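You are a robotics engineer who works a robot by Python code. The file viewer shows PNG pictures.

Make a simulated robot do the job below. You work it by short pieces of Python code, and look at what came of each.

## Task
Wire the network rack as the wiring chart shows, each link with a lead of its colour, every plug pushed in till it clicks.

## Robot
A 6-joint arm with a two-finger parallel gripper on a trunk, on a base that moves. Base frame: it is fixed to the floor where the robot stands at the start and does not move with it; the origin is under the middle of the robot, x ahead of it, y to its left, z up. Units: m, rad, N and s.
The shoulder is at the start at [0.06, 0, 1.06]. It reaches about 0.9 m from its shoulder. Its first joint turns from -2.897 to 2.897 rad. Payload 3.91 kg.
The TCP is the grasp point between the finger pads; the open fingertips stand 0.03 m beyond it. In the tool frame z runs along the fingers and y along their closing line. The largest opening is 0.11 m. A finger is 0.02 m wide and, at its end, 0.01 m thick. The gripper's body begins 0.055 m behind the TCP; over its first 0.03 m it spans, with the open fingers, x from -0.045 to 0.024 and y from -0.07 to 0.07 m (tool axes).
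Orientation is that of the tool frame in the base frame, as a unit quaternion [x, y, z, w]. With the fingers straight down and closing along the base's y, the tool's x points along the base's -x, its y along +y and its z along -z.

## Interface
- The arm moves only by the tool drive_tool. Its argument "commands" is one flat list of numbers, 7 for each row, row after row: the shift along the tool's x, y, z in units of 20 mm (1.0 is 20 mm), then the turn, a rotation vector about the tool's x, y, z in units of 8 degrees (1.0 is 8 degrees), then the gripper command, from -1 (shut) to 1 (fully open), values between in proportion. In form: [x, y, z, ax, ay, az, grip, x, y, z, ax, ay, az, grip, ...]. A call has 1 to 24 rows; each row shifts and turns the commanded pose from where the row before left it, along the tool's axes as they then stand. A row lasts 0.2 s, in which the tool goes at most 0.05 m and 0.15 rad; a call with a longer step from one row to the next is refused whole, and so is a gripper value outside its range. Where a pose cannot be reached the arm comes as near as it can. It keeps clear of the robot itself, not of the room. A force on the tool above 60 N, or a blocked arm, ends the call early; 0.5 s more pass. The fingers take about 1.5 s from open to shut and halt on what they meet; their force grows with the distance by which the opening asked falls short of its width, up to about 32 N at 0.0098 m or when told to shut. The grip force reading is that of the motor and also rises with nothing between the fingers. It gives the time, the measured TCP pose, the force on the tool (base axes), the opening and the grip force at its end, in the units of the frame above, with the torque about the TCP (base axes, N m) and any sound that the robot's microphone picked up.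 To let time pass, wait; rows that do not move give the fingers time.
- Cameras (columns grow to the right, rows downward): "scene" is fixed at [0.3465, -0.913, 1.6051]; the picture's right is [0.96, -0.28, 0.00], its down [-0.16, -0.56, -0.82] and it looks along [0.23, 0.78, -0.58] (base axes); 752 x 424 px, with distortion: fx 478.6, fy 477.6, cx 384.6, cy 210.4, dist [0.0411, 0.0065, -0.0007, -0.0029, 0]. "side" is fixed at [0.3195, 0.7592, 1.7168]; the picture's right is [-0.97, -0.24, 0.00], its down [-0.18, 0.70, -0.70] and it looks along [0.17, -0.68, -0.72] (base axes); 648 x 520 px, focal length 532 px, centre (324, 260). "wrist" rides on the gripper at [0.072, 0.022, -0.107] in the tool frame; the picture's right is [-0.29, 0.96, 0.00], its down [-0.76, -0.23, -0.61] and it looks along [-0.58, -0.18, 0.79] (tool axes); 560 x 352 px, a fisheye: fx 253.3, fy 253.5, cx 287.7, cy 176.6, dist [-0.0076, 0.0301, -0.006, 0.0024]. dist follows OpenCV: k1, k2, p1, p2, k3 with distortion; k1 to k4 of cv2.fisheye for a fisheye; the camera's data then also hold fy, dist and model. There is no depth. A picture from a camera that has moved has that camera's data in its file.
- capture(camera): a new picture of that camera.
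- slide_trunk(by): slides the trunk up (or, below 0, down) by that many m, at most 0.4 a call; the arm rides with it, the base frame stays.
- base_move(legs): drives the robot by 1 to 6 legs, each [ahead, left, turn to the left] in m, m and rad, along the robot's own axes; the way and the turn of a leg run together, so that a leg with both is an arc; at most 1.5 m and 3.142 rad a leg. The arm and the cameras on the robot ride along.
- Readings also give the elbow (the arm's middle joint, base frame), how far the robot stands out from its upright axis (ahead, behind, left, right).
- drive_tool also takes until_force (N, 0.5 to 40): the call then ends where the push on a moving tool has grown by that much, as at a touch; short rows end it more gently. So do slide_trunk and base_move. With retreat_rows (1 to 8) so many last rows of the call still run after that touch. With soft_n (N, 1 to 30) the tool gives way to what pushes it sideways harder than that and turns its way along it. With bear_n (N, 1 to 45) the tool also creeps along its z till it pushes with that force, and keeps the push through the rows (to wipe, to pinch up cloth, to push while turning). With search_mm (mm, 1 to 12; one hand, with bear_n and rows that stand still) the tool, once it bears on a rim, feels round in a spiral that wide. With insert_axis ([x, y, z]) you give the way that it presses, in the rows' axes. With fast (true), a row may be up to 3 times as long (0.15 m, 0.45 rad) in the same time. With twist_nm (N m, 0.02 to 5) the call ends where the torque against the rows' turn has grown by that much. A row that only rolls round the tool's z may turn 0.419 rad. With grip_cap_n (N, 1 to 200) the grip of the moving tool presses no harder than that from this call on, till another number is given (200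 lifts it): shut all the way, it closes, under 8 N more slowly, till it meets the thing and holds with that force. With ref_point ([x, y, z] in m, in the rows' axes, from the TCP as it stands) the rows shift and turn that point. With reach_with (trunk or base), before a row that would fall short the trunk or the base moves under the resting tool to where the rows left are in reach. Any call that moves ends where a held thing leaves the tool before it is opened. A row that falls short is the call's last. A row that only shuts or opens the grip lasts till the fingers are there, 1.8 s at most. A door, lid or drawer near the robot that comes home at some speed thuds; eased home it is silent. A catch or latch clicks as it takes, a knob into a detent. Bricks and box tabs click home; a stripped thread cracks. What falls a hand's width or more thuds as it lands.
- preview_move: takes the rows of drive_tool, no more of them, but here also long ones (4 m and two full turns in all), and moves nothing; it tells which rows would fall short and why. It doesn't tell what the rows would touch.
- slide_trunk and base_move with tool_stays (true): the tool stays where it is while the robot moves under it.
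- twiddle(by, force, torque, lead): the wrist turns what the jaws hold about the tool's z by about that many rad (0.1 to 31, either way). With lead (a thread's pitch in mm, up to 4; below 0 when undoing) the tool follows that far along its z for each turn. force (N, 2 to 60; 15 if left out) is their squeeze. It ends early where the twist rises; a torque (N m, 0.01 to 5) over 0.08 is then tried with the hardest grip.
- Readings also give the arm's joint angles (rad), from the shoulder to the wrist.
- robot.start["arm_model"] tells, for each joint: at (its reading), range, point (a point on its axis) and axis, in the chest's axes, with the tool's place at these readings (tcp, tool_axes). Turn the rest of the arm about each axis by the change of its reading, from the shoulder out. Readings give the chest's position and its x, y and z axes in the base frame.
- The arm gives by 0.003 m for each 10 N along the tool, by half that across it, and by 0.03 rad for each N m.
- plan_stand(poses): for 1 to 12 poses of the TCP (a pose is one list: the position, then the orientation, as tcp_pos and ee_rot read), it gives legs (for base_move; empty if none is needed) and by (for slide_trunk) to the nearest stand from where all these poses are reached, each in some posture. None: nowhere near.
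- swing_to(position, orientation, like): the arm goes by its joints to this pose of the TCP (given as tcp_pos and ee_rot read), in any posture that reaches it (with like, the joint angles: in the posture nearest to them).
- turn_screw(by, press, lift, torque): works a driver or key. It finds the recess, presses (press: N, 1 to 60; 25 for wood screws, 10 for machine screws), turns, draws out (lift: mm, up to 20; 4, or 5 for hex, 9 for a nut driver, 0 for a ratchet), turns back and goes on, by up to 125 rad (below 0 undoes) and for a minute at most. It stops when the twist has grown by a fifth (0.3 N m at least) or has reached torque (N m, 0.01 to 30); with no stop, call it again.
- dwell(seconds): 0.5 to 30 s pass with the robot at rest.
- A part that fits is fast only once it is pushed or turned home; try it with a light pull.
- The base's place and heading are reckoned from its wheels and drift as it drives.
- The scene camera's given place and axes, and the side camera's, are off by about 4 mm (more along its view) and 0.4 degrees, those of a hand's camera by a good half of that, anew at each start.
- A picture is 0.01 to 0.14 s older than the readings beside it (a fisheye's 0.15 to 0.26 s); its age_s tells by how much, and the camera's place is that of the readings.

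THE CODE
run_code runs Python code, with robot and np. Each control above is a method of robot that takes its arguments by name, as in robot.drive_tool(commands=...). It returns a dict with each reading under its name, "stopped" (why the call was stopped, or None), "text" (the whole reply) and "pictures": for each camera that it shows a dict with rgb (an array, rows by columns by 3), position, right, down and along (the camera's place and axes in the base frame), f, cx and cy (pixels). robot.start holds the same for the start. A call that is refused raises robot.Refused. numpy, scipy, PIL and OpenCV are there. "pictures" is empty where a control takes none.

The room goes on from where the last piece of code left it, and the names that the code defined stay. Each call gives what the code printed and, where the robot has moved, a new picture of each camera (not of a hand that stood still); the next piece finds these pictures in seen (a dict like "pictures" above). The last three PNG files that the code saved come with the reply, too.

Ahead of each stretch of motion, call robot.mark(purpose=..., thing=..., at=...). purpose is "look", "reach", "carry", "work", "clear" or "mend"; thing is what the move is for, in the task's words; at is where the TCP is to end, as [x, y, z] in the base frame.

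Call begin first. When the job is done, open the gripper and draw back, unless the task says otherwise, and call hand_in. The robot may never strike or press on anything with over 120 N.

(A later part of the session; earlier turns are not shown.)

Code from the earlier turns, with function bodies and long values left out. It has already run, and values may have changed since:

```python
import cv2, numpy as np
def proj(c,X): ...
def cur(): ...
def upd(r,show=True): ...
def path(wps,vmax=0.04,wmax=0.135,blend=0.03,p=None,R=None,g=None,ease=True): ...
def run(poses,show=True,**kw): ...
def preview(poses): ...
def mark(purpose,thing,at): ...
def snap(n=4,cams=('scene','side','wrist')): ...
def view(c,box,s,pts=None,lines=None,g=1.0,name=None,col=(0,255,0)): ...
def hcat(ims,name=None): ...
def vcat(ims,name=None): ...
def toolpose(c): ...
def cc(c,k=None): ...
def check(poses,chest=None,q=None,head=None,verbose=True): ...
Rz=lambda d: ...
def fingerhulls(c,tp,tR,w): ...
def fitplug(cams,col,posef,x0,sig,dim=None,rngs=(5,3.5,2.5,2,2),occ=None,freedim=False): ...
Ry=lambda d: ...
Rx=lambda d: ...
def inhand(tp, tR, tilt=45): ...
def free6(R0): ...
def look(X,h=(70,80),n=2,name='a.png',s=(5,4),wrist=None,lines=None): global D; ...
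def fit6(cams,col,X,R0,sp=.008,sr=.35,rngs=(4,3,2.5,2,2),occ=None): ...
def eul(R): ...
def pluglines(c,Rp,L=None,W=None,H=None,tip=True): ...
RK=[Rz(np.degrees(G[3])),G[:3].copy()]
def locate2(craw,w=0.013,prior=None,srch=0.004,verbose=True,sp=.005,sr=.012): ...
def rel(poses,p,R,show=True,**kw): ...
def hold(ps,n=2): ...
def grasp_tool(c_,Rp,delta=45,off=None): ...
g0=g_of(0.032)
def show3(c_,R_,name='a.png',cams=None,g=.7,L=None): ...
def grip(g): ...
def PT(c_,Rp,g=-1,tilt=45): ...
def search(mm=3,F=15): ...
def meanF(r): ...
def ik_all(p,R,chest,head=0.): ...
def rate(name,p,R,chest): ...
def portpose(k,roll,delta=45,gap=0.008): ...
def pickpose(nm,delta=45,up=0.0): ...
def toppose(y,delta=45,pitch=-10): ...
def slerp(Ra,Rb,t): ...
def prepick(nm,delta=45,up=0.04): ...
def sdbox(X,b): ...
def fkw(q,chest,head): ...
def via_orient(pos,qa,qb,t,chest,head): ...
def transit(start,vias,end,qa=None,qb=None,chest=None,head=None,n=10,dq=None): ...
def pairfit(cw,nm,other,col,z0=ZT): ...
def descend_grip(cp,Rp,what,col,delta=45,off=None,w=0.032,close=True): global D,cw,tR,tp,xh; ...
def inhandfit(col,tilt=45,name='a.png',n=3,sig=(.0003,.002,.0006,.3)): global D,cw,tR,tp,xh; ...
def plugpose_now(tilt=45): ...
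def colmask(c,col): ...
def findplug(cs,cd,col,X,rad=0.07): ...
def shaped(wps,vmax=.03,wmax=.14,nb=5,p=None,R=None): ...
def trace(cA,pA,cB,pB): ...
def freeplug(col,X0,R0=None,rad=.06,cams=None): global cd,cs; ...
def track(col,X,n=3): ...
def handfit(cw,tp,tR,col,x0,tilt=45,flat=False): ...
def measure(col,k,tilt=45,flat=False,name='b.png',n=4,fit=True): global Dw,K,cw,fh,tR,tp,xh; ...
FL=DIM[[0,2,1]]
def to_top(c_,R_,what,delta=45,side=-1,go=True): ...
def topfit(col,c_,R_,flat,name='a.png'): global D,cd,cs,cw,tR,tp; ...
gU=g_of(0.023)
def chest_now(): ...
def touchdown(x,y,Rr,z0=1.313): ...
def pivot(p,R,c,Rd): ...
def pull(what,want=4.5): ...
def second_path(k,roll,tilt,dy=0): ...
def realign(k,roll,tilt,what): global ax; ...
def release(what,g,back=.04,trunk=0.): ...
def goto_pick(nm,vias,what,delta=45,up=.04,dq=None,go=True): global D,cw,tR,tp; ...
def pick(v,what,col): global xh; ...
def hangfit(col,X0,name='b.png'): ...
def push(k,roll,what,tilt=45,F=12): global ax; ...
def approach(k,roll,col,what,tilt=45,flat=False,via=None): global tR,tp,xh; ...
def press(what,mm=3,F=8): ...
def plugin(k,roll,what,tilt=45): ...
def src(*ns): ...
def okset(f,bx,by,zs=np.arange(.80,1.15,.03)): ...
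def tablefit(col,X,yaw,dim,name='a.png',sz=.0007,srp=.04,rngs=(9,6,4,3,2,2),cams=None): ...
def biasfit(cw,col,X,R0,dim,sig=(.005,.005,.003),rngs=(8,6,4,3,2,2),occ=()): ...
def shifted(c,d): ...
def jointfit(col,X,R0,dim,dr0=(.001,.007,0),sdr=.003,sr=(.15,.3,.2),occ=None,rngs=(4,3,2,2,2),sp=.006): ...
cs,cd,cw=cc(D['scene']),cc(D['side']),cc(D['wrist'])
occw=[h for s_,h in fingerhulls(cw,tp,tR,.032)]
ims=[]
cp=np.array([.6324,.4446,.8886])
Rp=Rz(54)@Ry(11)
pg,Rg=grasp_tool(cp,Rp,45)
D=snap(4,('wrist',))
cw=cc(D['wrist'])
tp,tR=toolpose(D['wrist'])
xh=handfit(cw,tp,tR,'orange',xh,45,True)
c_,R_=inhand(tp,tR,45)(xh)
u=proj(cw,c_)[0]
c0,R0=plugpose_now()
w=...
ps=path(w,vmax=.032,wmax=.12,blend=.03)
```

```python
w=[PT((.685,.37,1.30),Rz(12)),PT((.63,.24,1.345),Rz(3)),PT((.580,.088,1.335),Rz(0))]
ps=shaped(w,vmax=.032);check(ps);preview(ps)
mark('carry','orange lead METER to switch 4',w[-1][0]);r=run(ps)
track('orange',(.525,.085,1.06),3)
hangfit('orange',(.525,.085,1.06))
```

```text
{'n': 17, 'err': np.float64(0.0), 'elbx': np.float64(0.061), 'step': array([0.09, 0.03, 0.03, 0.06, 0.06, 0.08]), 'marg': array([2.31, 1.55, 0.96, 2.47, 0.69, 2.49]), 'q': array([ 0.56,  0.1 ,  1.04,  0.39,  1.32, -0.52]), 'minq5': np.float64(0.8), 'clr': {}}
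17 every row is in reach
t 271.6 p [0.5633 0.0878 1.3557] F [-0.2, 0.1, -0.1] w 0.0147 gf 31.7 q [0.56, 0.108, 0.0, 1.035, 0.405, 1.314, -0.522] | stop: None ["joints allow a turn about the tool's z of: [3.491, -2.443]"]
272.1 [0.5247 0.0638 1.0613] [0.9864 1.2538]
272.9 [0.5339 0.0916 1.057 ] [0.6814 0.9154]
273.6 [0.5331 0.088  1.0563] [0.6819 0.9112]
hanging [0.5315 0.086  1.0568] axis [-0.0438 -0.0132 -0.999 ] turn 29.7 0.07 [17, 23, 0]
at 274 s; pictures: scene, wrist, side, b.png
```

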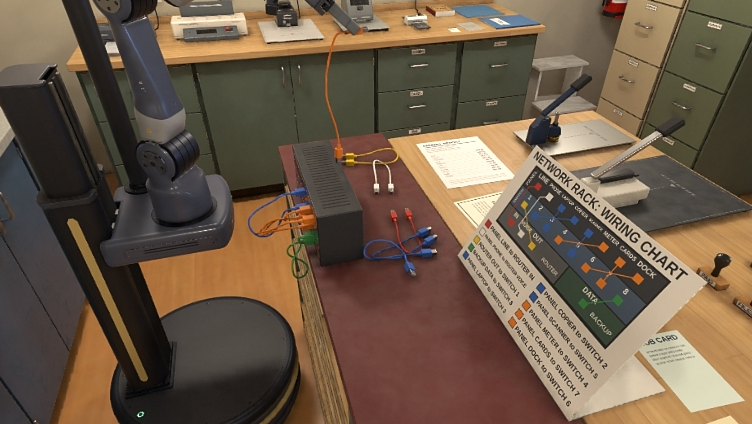

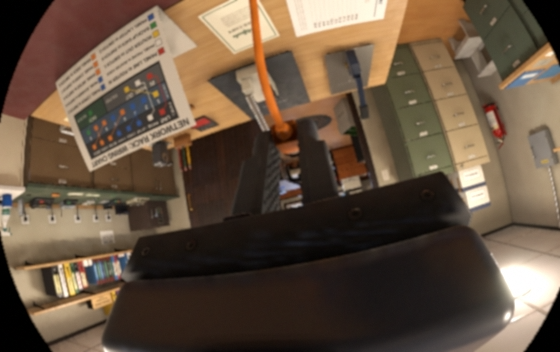

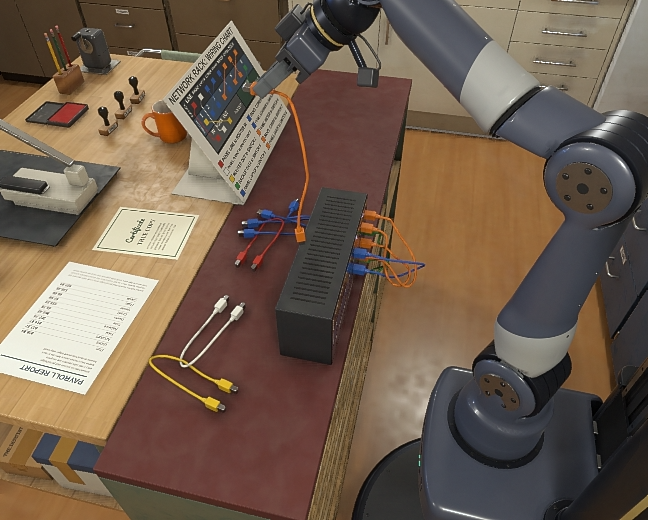

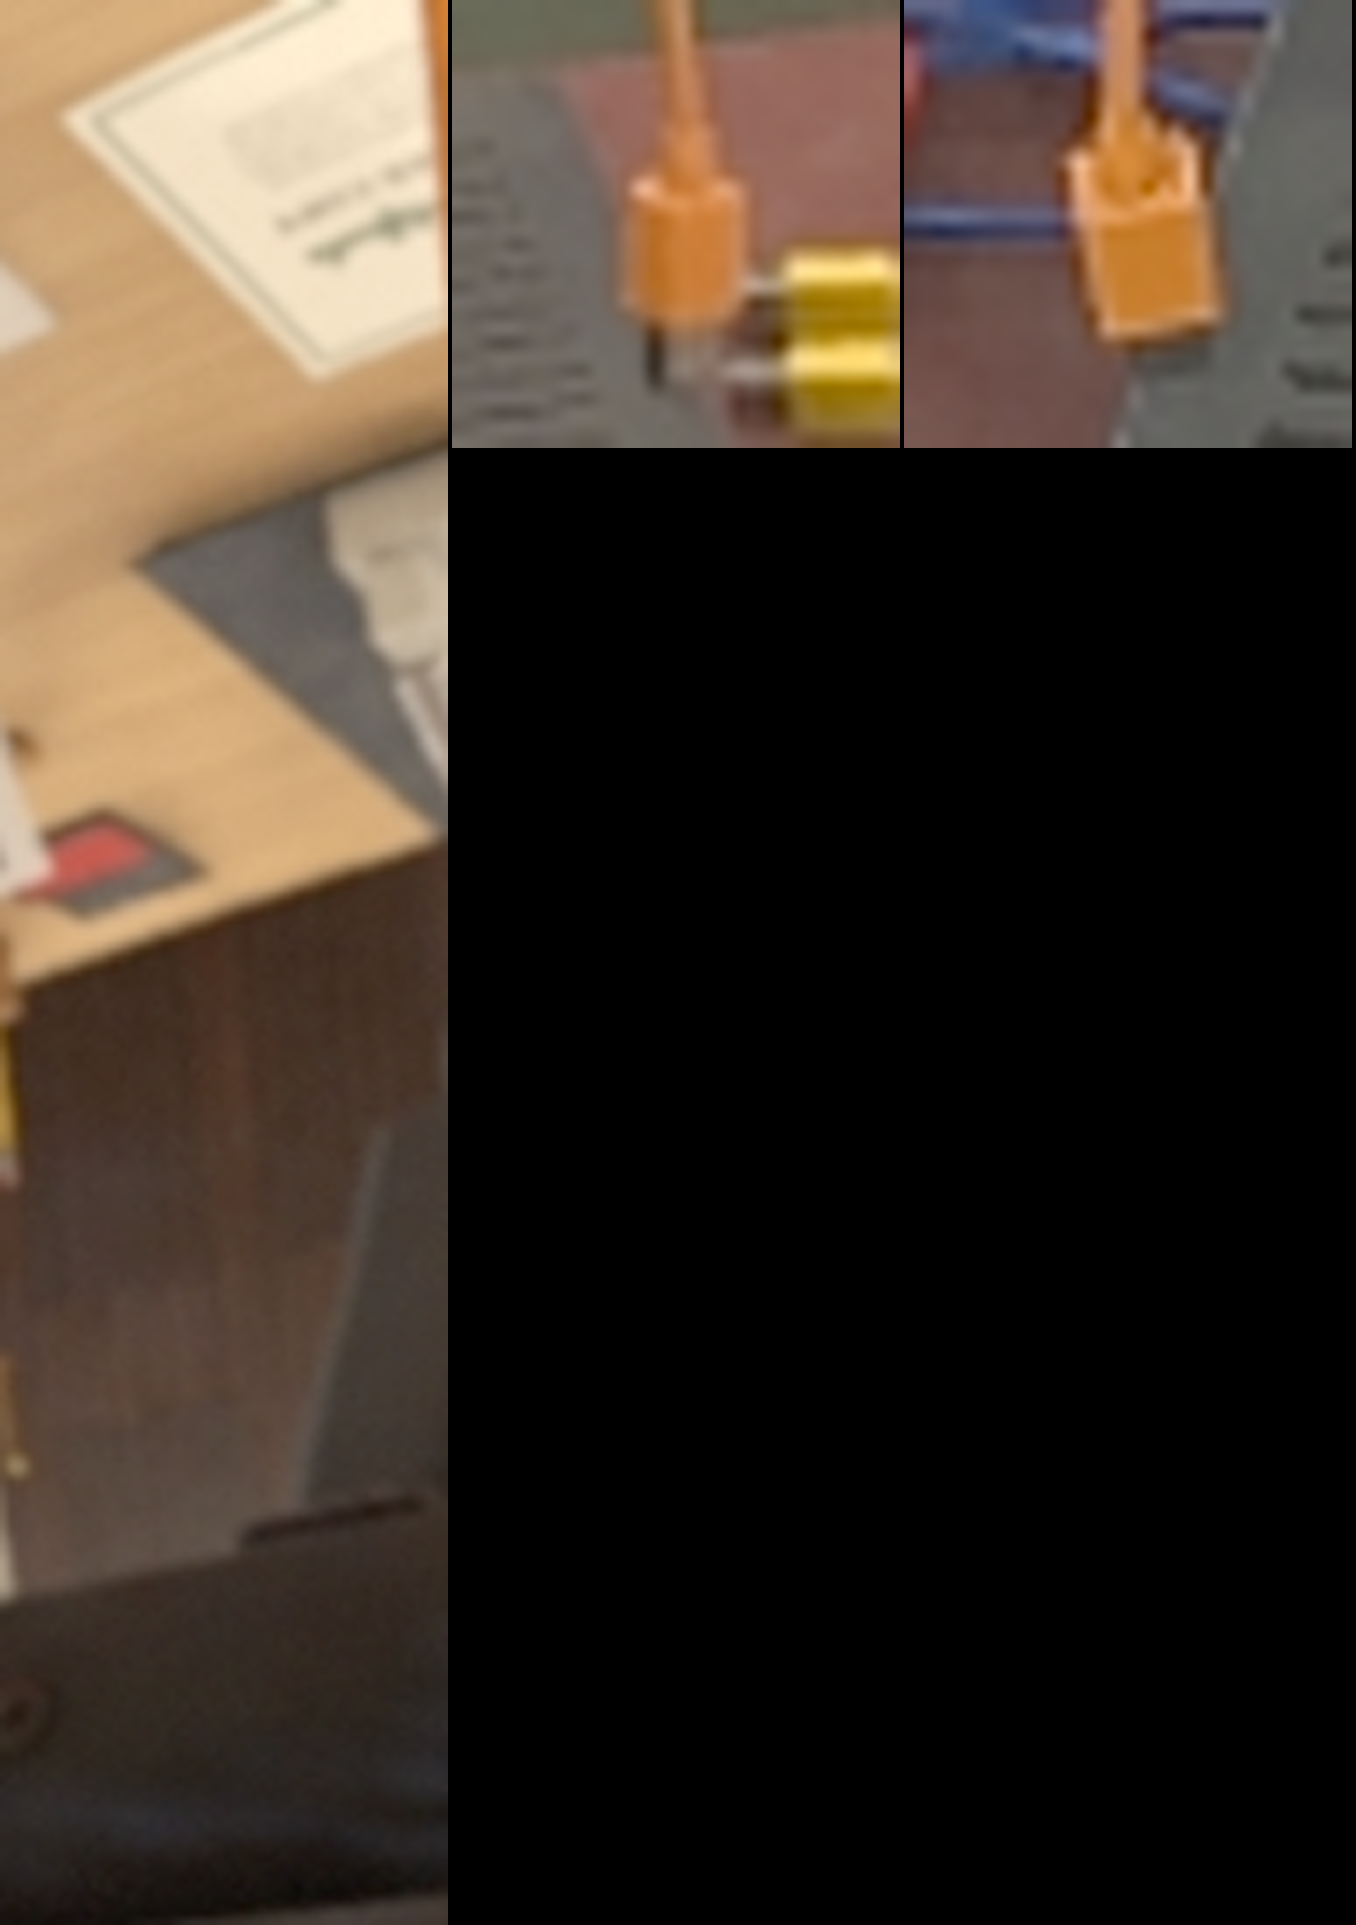

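```python
w=[PT((.578,.046,1.333),Rx(45))]
ps=shaped(w,vmax=.02,wmax=.13);check(ps);preview(ps)
mark('carry','orange lead METER to switch 4',w[-1][0]);r=run(ps)
track('orange',(.528,.05,1.06),2)
def hang2(col,X0,name='b.png'):
    d=snap(1,('scene','side'));cs,cd=cc(d['scene']),cc(d['side']);X,e=findplug(cs,cd,col,np.array(X0))
    best=None
    for a in(-30,0,30):
        c_,R_,o=fit6([cs,cd],col,X,Rz(a)@Ry(85),rngs=(4,3,2,2));sc_=o['med']*30-sum(o['n'])*.2
        if best is None or sc_<best[0]:best=(sc_,c_,R_,o)
    _,c_,R_,o=best;print('hanging',c_,'axis',R_[:,0],'turn',round(np.degrees(np.arctan2(-R_[0,1],R_[1,1])),1),round(o['med'],2),o['n'])
    show3(c_,R_,name,cams=(cs,cd),L=[np.array([c_,c_])]);return c_
Xh=hang2('orange',(.528,.05,1.06))
```

```text
{'n': 11, 'err': np.float64(0.0), 'elbx': np.float64(0.071), 'step': array([0.05, 0.04, 0.02, 0.1 , 0.06, 0.04]), 'marg': array([1.98, 1.58, 0.85, 1.81, 0.34, 2.49]), 'q': array([ 0.88,  0.36,  0.89,  1.05,  1.66, -0.3 ]), 'minq5': np.float64(1.23), 'clr': {}}
11 every row is in reach
t 276.1 p [0.5552 0.0285 1.3493] F [-0.1, -1.2, -1.0] w 0.0147 gf 32.2 q [0.887, 0.363, 0.0, 0.883, 1.047, 1.674, -0.302] | stop: None ["joints allow a turn about the tool's z of: [3.316, -2.618]"]
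276.6 [0.5275 0.0582 1.0624] [0.4523 0.582 ]
277.1 [0.5284 0.0572 1.0607] [0.1178 0.1361]
hanging [0.5264 0.0578 1.0591] axis [-0.0874 -0.0557 -0.9946] turn 41.2 0.07 [17, 22]
at 277 s; pictures: scene, wrist, side, b.png
```

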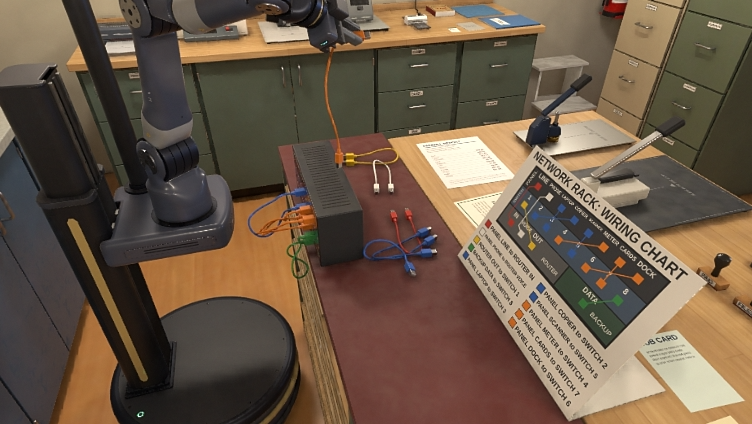

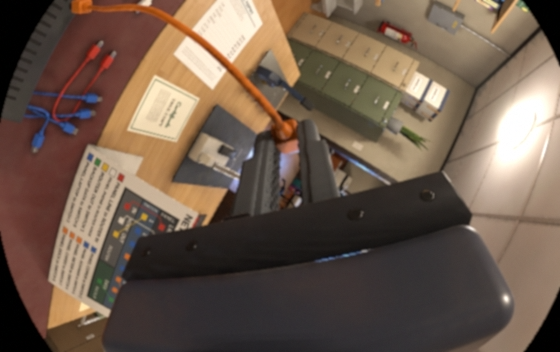

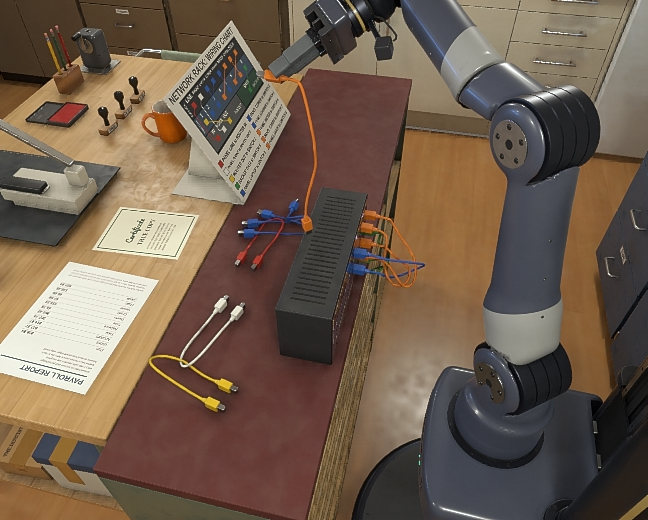

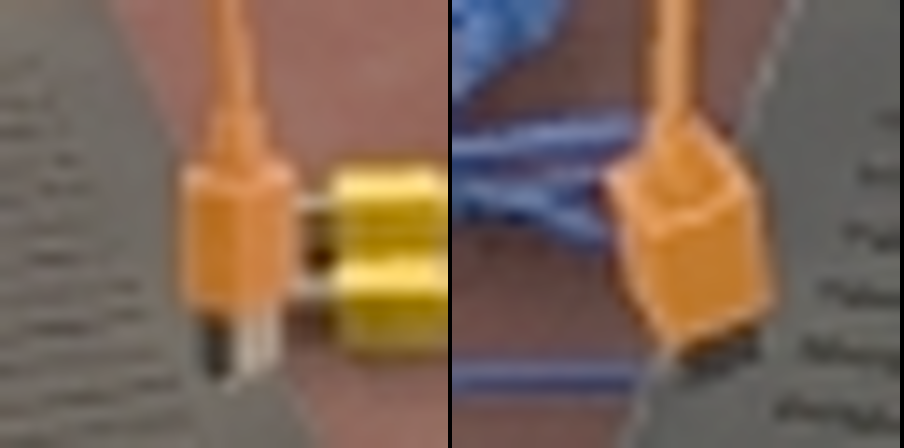

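```python
for ro in(60,75,90,105):
  for yw in(0,-15,15):
    ps=path([PT((.578,.036,1.32),Rz(yw)@Rx(ro))],wmax=.13);o=check(ps,verbose=False);print(ro,yw,o['err'],o['q'],o['marg'])
w=[PT((.579,.036,1.325),Rx(85))]
pa=shaped(w,vmax=.02,wmax=.13);preview(pa)
```

```text
60 0 0.0 [ 0.93  0.42  0.95  1.23  1.71 -0.23] [1.93 1.63 0.86 1.64 0.3  2.71]
60 -15 0.0 [ 0.92  0.26  1.16  1.18  1.44 -0.18] [1.94 1.72 0.9  1.68 0.38 2.72]
60 15 0.0 [ 0.91  0.61  0.68  1.29  1.95 -0.22] [1.95 1.45 0.65 1.58 0.05 2.71]
75 0 0.0 [ 0.95  0.46  1.02  1.4   1.73 -0.13] [1.91 1.6  0.86 1.46 0.28 2.72]
75 -15 0.0 [ 0.96  0.29  1.25  1.38  1.47 -0.13] [1.91 1.7  0.89 1.48 0.36 2.72]
75 15 0.0 [ 0.92  0.64  0.75  1.44  1.97 -0.07] [1.94 1.42 0.72 1.42 0.04 2.72]
90 0 0.0 [ 0.96  0.48  1.12  1.56  1.74 -0.03] [1.9  1.58 0.86 1.3  0.26 2.72]
90 -15 0.0 [ 0.97  0.31  1.35  1.58  1.49 -0.09] [1.89 1.7  0.88 1.28 0.35 2.72]
90 15 0.0 [0.93 0.66 0.86 1.59 1.97 0.06] [1.93 1.4  0.8  1.27 0.04 2.72]
105 0 0.0 [0.95 0.49 1.24 1.73 1.74 0.06] [1.91 1.57 0.86 1.13 0.26 2.72]
105 -15 0.0 [ 0.96  0.33  1.46  1.77  1.5  -0.05] [1.9  1.7  0.88 1.09 0.35 2.72]
105 15 0.0 [0.92 0.65 0.99 1.74 1.96 0.18] [1.93 1.41 0.83 1.12 0.05 2.73]
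10 every row is in reach
at 277 s; pictures: scene, wrist, side
```

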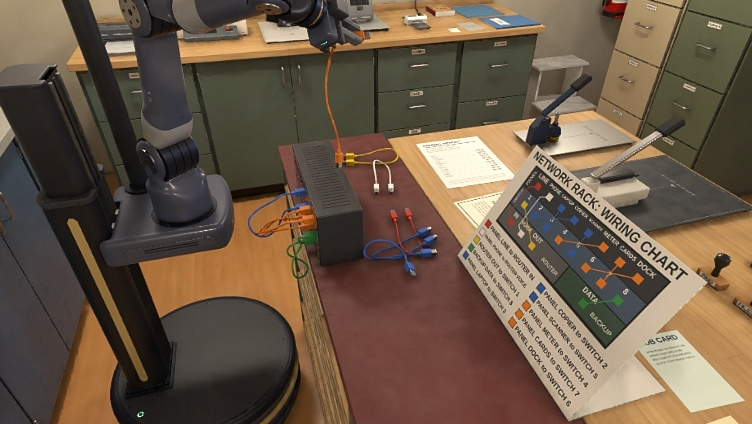

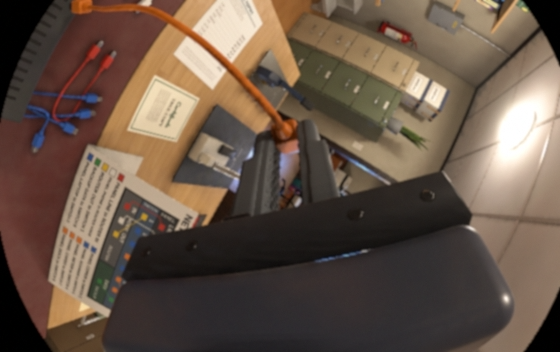

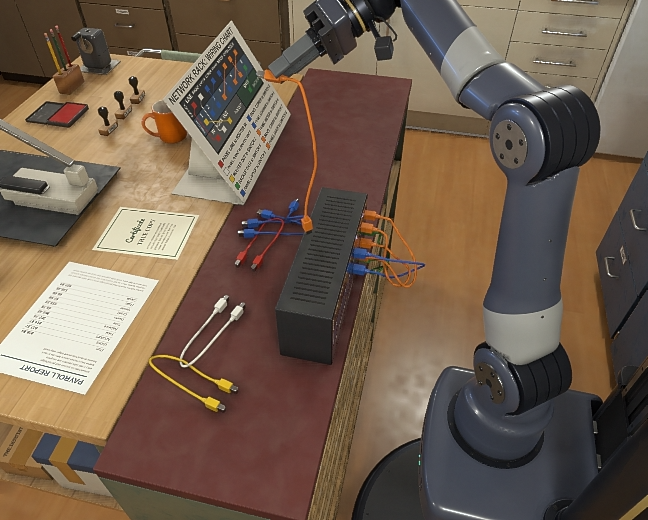

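```python
w=[PT((.579,.036,1.324),Rx(92))]
ps=shaped(w,vmax=.02,wmax=.13)
mark('carry','orange lead METER to switch 4',w[-1][0]);r=run(ps)
track('orange',(.528,.05,1.05),1)
Xh=hang2('orange',(.528,.05,1.05))
```

```text
t 279.7 p [0.5578 0.015  1.3232] F [-0.3, 0.3, -0.3] w 0.0148 gf 31.9 q [0.962, 0.475, 0.0, 1.14, 1.599, 1.738, -0.014] | stop: None ["joints allow a turn about the tool's z of: [2.967, -2.967]"]
280.2 [0.5292 0.0608 1.0562] [0.2289 0.2809]
hanging [0.5271 0.0578 1.0526] axis [-0.0252 -0.0682 -0.9974] turn 66.3 0.17 [13, 22]
at 280 s; pictures: scene, wrist, side, b.png
```

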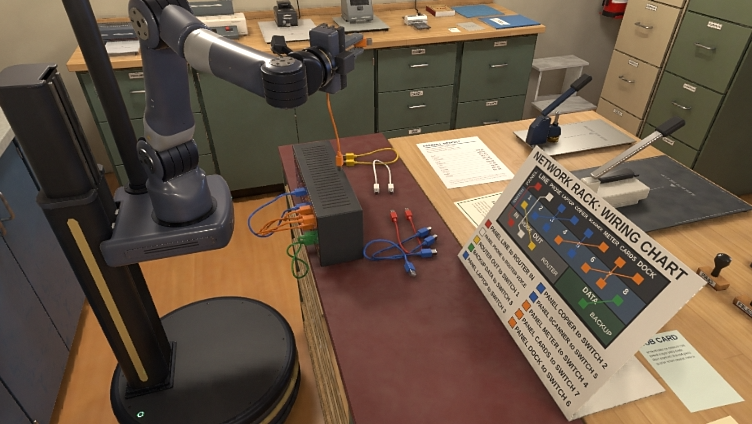

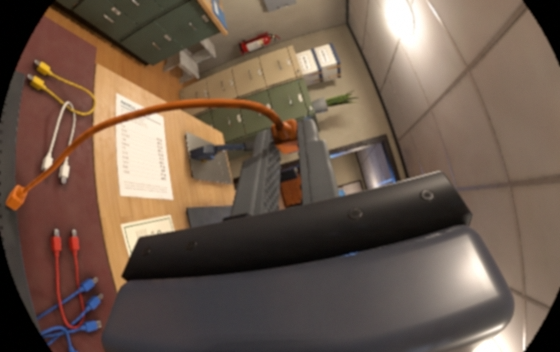

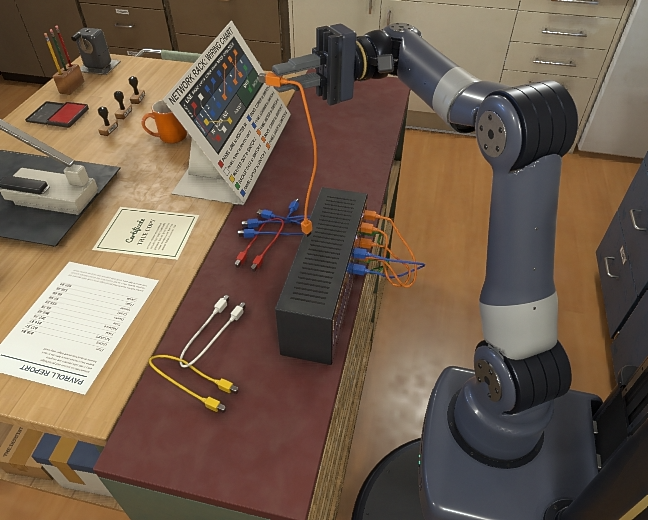

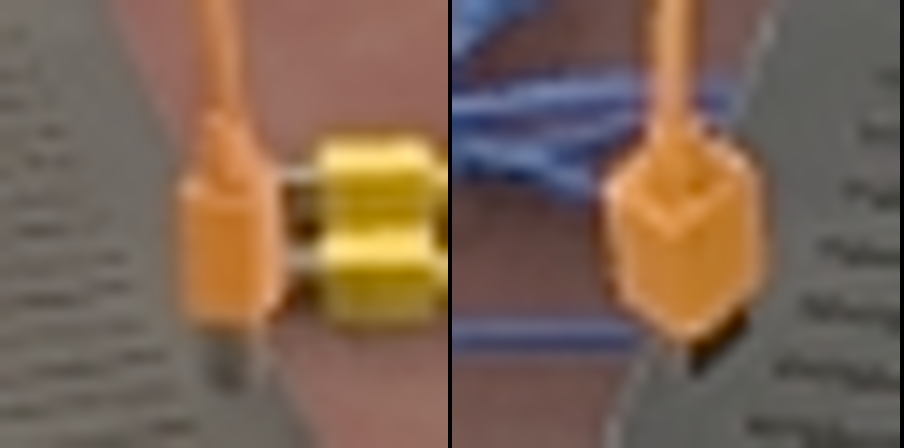

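```python
w=[PT((.579,.036,1.30),Rx(92)),PT((.562,.036,1.26),Rx(92)),PT((.52,.034,1.19),Rx(85)),PT((.458,.028,1.13),Rx(48)),PT((.408,.014,1.085),Rx(10)),PT((.398,.009,1.04),Rx(0))]
ps=path([w[0]],vmax=.008,ease=False)+path(w[1:],vmax=.024,wmax=.13,blend=.02,p=w[0][0],R=w[0][1],ease=True);check(ps);preview(ps);print(len(ps))
mark('carry','orange lead METER to switch 4',w[-1][0]);r=run(ps);upd(robot.dwell(seconds=.5))
look(np.array([.45,.04,1.02]),h=(60,55),s=(5,4))
K=locate2(D['wrist'],w=.0147,prior=(RK[0],RK[1]+[-.001,.005,0]),srch=.007)
print(K[1]-RK[1],eul(K[0]),eul(RK[0]))
```

```text
{'n': 22, 'err': np.float64(0.0), 'elbx': np.float64(0.053), 'step': array([0.02, 0.05, 0.07, 0.08, 0.11, 0.12]), 'marg': array([1.65, 1.5 , 0.64, 1.27, 0.21, 1.31]), 'q': array([ 1.21,  0.03,  2.02,  0.91,  0.99, -1.7 ]), 'minq5': np.float64(0.89), 'clr': {}}
22 every row is in reach
22
t 285.3 p [0.3756 0.0093 1.0645] F [0.0, -0.1, -0.5] w 0.0147 gf 32.5 q [1.216, 0.028, 0.0, 2.009, 0.894, 1.002, -1.682] | stop: None ["joints allow a turn about the tool's z of: [4.712, -1.222]"]
t 285.8 p [0.3754 0.0094 1.0643] F [0.4, 0.0, -0.5] w 0.0147 gf 32.0 q [1.218, 0.028, 0.0, 2.007, 0.894, 1.002, -1.682] | stop: None ['mean force: [-0.25, 0.04, -0.11]']
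boxes (248, 125, 368, 235) (273, 170, 423, 308) second starts at 604
patches 17 shift [ 0.001  -0.0038 -0.0005] rot [ 0.0027 -0.0017  0.0063] med px 0.04
[-0.0009  0.0011 -0.0001] [ 1.  -0.1  0.2] [0.7 0.  0. ]
at 286 s; pictures: scene, wrist, side, a.png
```

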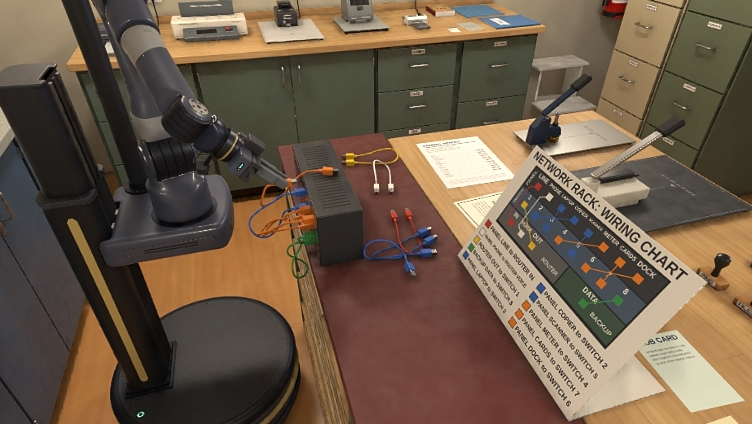

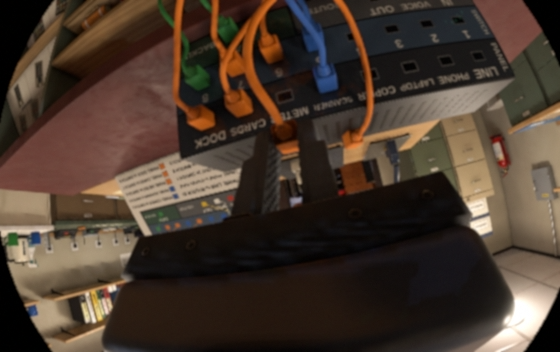

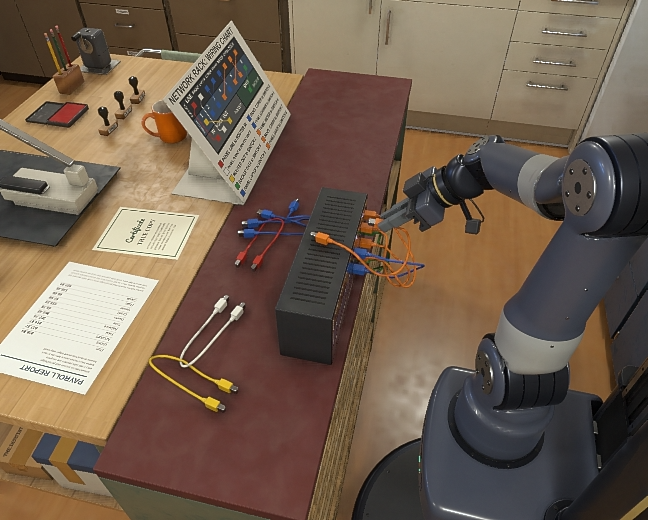

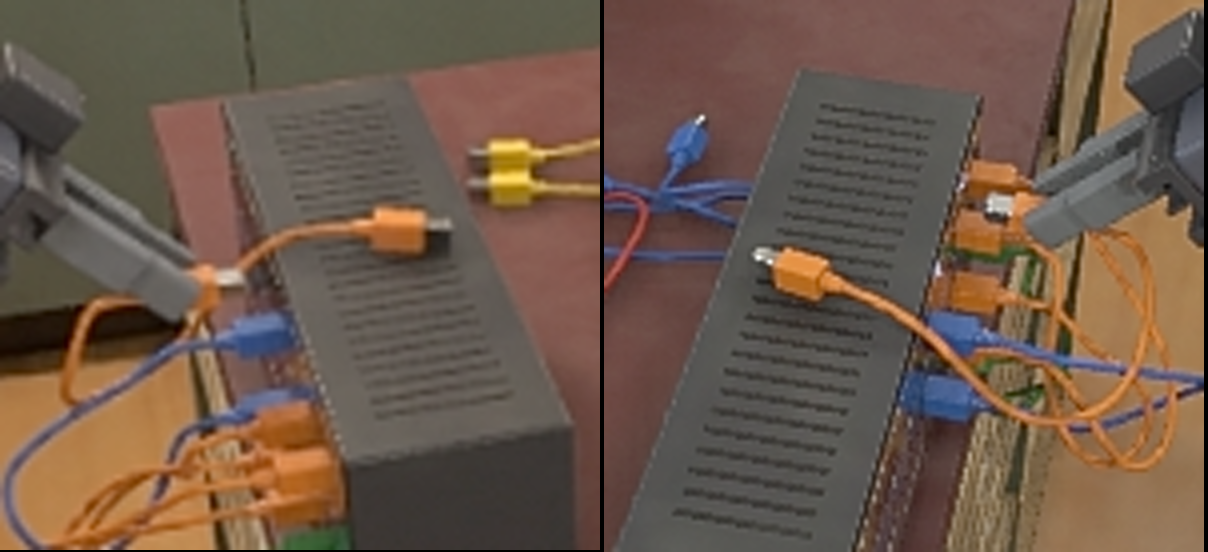

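```python
D=snap(6);cs,cd,cw=cc(D['scene']),cc(D['side']),cc(D['wrist']);tp,tR=toolpose(D['wrist'])
xh=handfit(cw,tp,tR,'orange',xh,45,True);c_,R_=inhand(tp,tR,45)(xh);dr=np.array([0,.001,0])
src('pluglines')
ims=[]
for c in(cs,cd):
    c=shifted(c,dr);u=proj(c,c_+R_[:,0]*.006)[0]
    ims+=[view(c,(u[0]-15,u[1]-12,u[0]+15,u[1]+12),16,g=.8,lines=L) for L in(pluglines(c_,R_,*FL),None)]
vcat([hcat(ims[:2]),hcat(ims[2:])],'a.png')
u=proj(cw,c_)[0];hcat([view(cw,(u[0]-30,u[1]-28,u[0]+30,u[1]+26),8,g=.5,lines=L) for L in(pluglines(c_,R_,*FL,tip=False),None)],'b.png')
cf,Rf=freeplug('orange',(.505,.055,1.026));show3(cf,Rf,'c.png',cams=(cs,cd),L=[np.array([cf,cf])])
```

```text
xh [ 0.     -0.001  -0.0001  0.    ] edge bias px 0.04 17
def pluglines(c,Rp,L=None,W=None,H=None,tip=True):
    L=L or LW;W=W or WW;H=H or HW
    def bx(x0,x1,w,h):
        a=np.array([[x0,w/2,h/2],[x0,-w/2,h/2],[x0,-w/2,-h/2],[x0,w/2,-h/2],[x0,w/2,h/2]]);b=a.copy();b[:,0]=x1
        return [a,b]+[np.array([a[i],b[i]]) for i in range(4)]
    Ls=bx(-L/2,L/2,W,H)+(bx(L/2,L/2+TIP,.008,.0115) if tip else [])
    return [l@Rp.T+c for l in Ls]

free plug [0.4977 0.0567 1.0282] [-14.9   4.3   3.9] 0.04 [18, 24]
at 286 s; pictures: a.png, b.png, c.png
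```

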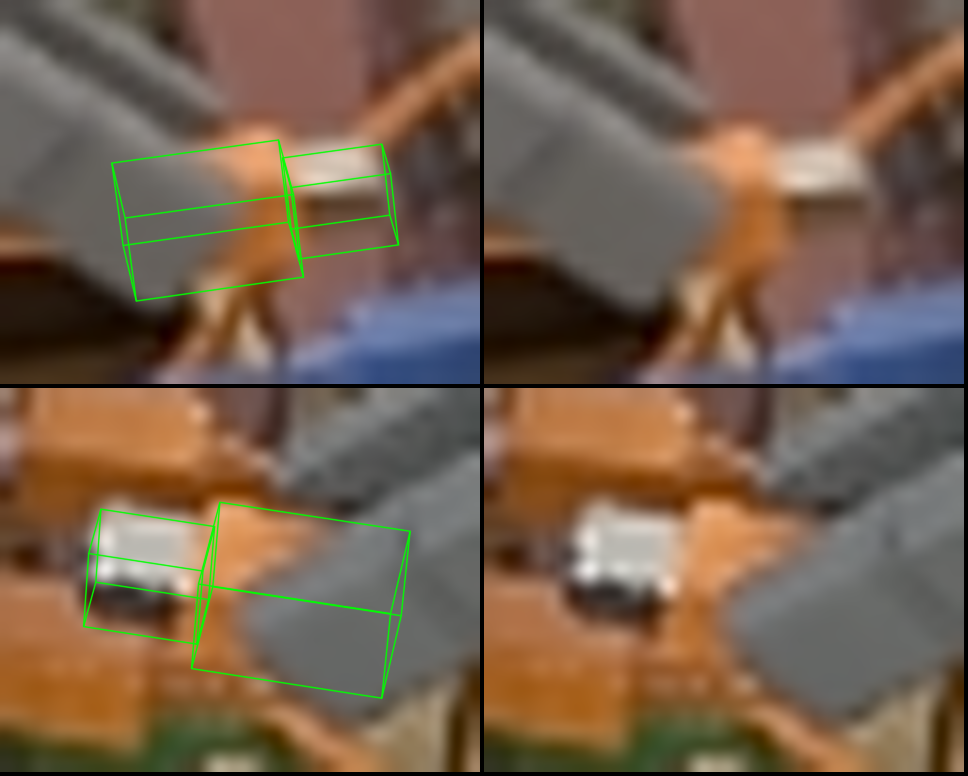

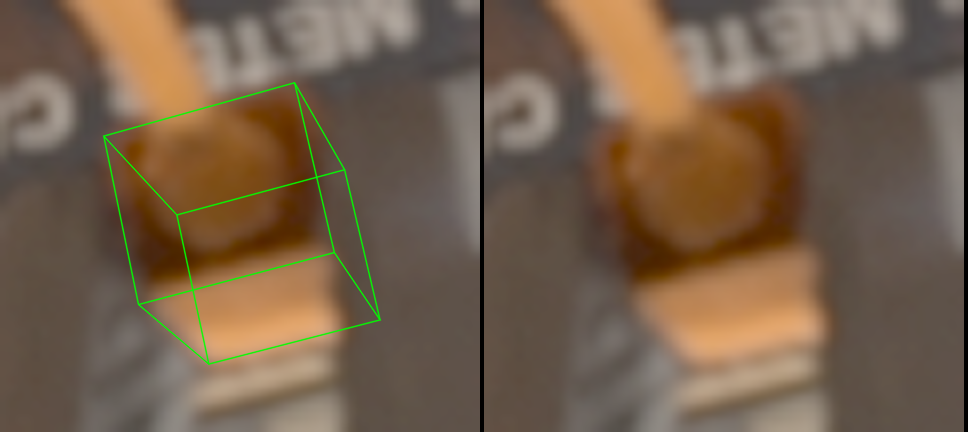

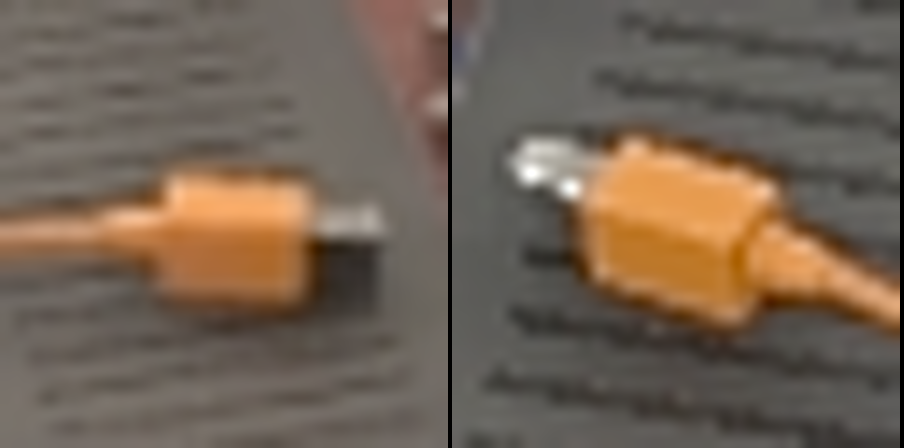

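```python
K=locate2(D['wrist'],w=.0147,prior=K)
e=approach((0,5),0,'orange','orange lead METER to switch 4',45,True,via=np.array([-.006,0,.012]))
```

```text
patches 17 shift [ 0. -0. -0.] rot [ 0.0001 -0.0001  0.0001] med px 0.04
xh [ 0.     -0.001  -0.0001  0.    ] edge bias px 0.04 17
t 287.6 p [0.391  0.0037 1.0085] F [0.4, 0.4, 0.3] w 0.0147 gf 31.5 q [1.18, 0.175, 0.0, 2.073, 1.051, 0.864, -1.897] | stop: None ['mean force: [-0.11, -0.32, 0.12]', "joints allow a turn about the tool's z of: [4.887, -1.047]"]
F [-0.11 -0.32  0.12]
patches 23 shift [-0.0003  0.0012  0.    ] rot [-0.0004  0.      0.0039] med px 0.05
xh [ 0.     -0.0011 -0.0001  0.    ] edge bias px 0.47 17
tip-port [-0.006  -0.0022 -0.0014] [-0.1 -0.5 -0.2]
at 288 s; pictures: scene, wrist, side, b.png
```

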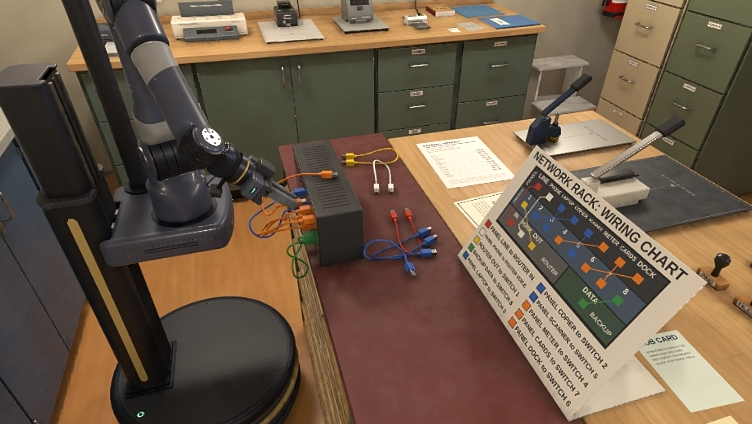

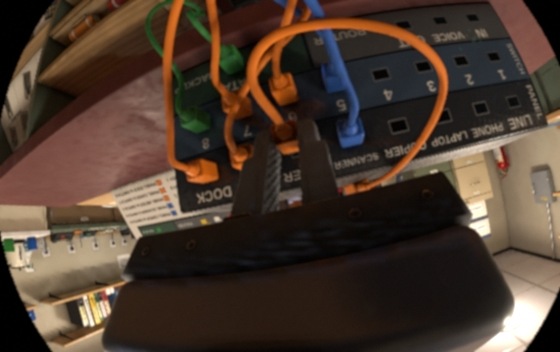

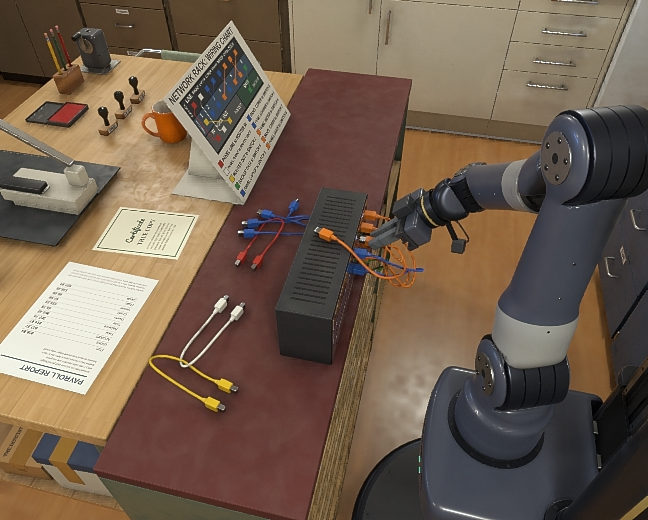

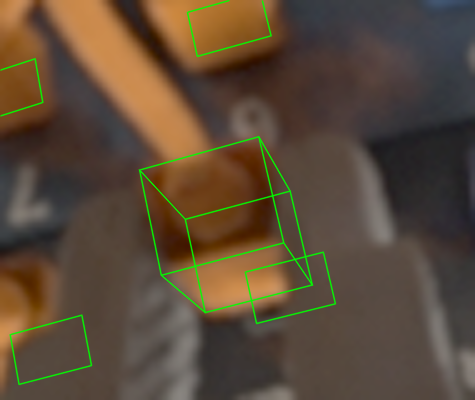

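```python
ok=plugin((0,5),0,'orange lead METER to switch 4, plug into METER');print(ok)
D=snap(3);cs,cd=cc(D['scene']),cc(D['side'])
cf,Rf=freeplug('orange',(.495,.053,1.026));show3(cf,Rf,'c.png',cams=(cs,cd),L=[np.array([cf,cf])])
```

```text
t 289.9 p [0.4054 0.0065 1.0108] F [3.5, 1.4, 0.3] w 0.0147 gf 32.1 q [1.129, 0.183, 0.0, 2.049, 1.038, 0.845, -1.841] | stop: stopped in row 9: the force on the tool changed by as much as was asked; the commanded pose now lies on the row's line, as far along as the tool got ["joints allow a turn about the tool's z of: [4.712, -1.047]", 'heard: snap', "stopped in row 9: the force on the tool changed by as much as was asked; the commanded pose now lies on the row's line, as far along as the tool got"]
short of home 0.005 [0.03, -0.06, 0.06]
pull 0.0012 F [ 6.17  3.   -1.38] moved [ 0.     -0.0002  0.0001] [] None
True
free plug [0.4939 0.0425 1.0266] [-15.1   1.5  -0.9] 0.08 [18, 23]
at 291 s; pictures: scene, wrist, side, c.png
```

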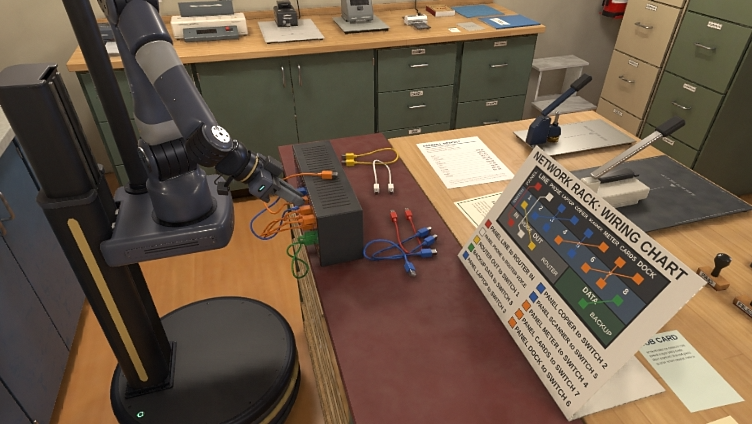

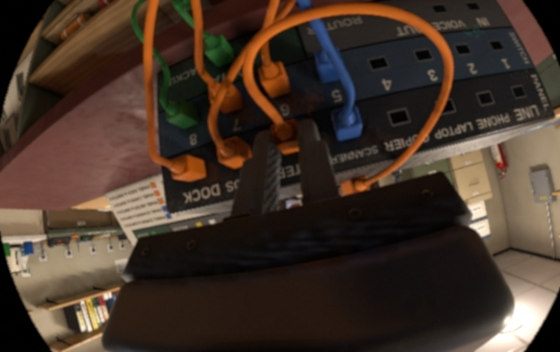

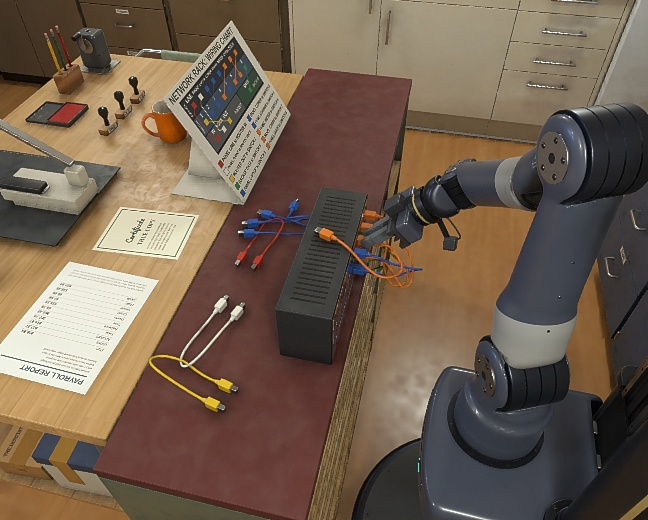

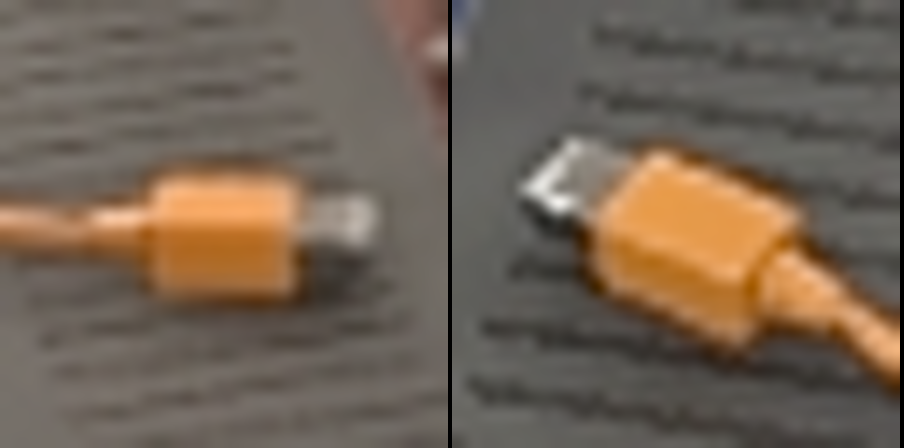

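```python
def up_to_top(c_,R_,what,delta=54,go=True):
    p,R=cur();pg,Rg=grasp_tool(c_,R_,delta,np.zeros(3));pre=pg+[0,0,.035]-R_[:,0]*.008
    st=(p-R[:,2]*.024,R,gU);v1=np.array([st[0][0]+.004,st[0][1],1.07]);v2=np.array([(v1[0]+pre[0])/2,v1[1]*.5+pre[1]*.5,pre[2]+.006])
    ps=path([st,(v1,slerp(R,Rg,.5),gU),(v2,slerp(R,Rg,.9),g0),(pre,Rg,g0)],g=gU,vmax=.03,wmax=.135,blend=.015);o=check(ps);preview(ps)
    if go:
        mark('clear',what+', first plug',st[0]);grip(gU)
        mark('reach',what+', second plug',pg);r=run(hold(ps,3))
    return ps
cf=cf+[-.0005,.001,0];Rf=Rz(-15)@Ry(1)
ps=up_to_top(cf,Rf,'orange lead METER to switch 4',go=False)
```

```text
{'n': 7, 'err': np.float64(0.0), 'elbx': np.float64(0.031), 'step': array([0.12, 0.08, 0.04, 0.14, 0.05, 0.27]), 'marg': array([1.7 , 1.43, 0.61, 1.86, 1.11, 1.19]), 'q': array([ 0.69,  0.  ,  1.88,  0.36,  0.72, -0.63]), 'minq5': np.float64(0.62), 'clr': {('rack', 'fing'): (0.016, 0)}}
7 every row is in reach
at 291 s; pictures: scene, wrist, side
```

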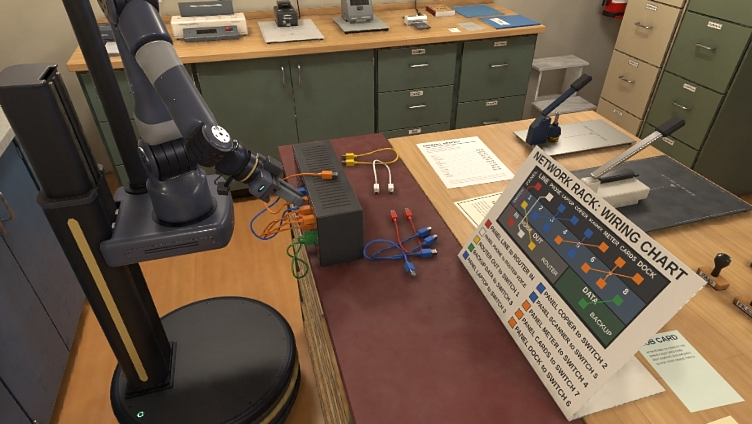

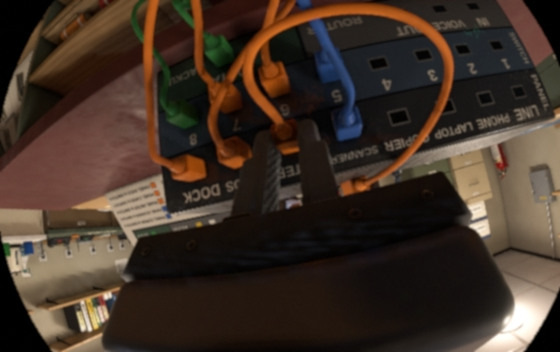

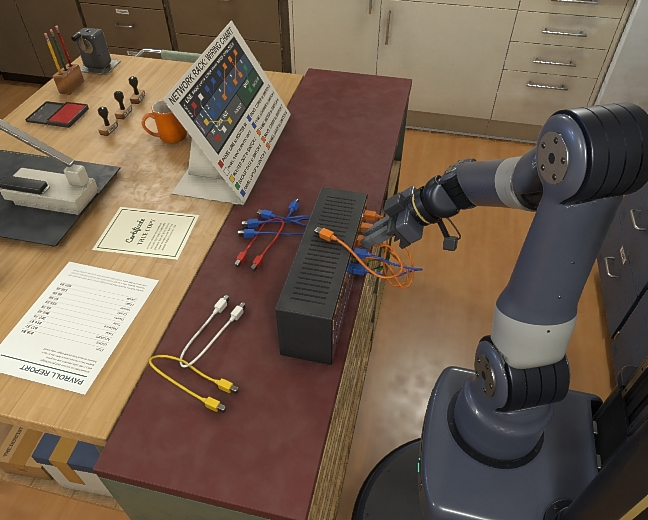

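```python
ps=up_to_top(cf,Rf,'orange lead METER to switch 4')
c2,R2=topfit('orange',cf,Rf,True)
```

```text
{'n': 7, 'err': np.float64(0.0), 'elbx': np.float64(0.031), 'step': array([0.12, 0.08, 0.04, 0.14, 0.05, 0.27]), 'marg': array([1.7 , 1.43, 0.61, 1.86, 1.11, 1.19]), 'q': array([ 0.69,  0.  ,  1.88,  0.36,  0.72, -0.63]), 'minq5': np.float64(0.62), 'clr': {('rack', 'fing'): (0.016, 0)}}
7 every row is in reach
t 292.1 p [0.4055 0.0063 1.0106] F [0.1, 0.6, 0.3] w 0.0227 gf 0.1 q [1.127, 0.187, 0.0, 2.046, 1.037, 0.846, -1.84] | stop: None ['mean force: [0.13, 0.14, 0.29]', "joints allow a turn about the tool's z of: [4.712, -1.047]"]
t 294.2 p [0.4655 0.0492 1.0866] F [0.1, 1.1, 1.4] w 0.0322 gf 0.0 q [0.695, -0.003, 0.0, 1.888, 0.363, 0.717, -0.635] | stop: None ['mean force: [0.18, 0.08, -0.12]', "joints allow a turn about the tool's z of: [3.665, -2.269]"]
top fit [0.4931 0.0453 1.0265] [-16.5   1.8   3.2] shift [-0.0003  0.0018 -0.0001] 0.24 [56, 18, 15]
at 294 s; pictures: scene, wrist, side, a.png
```

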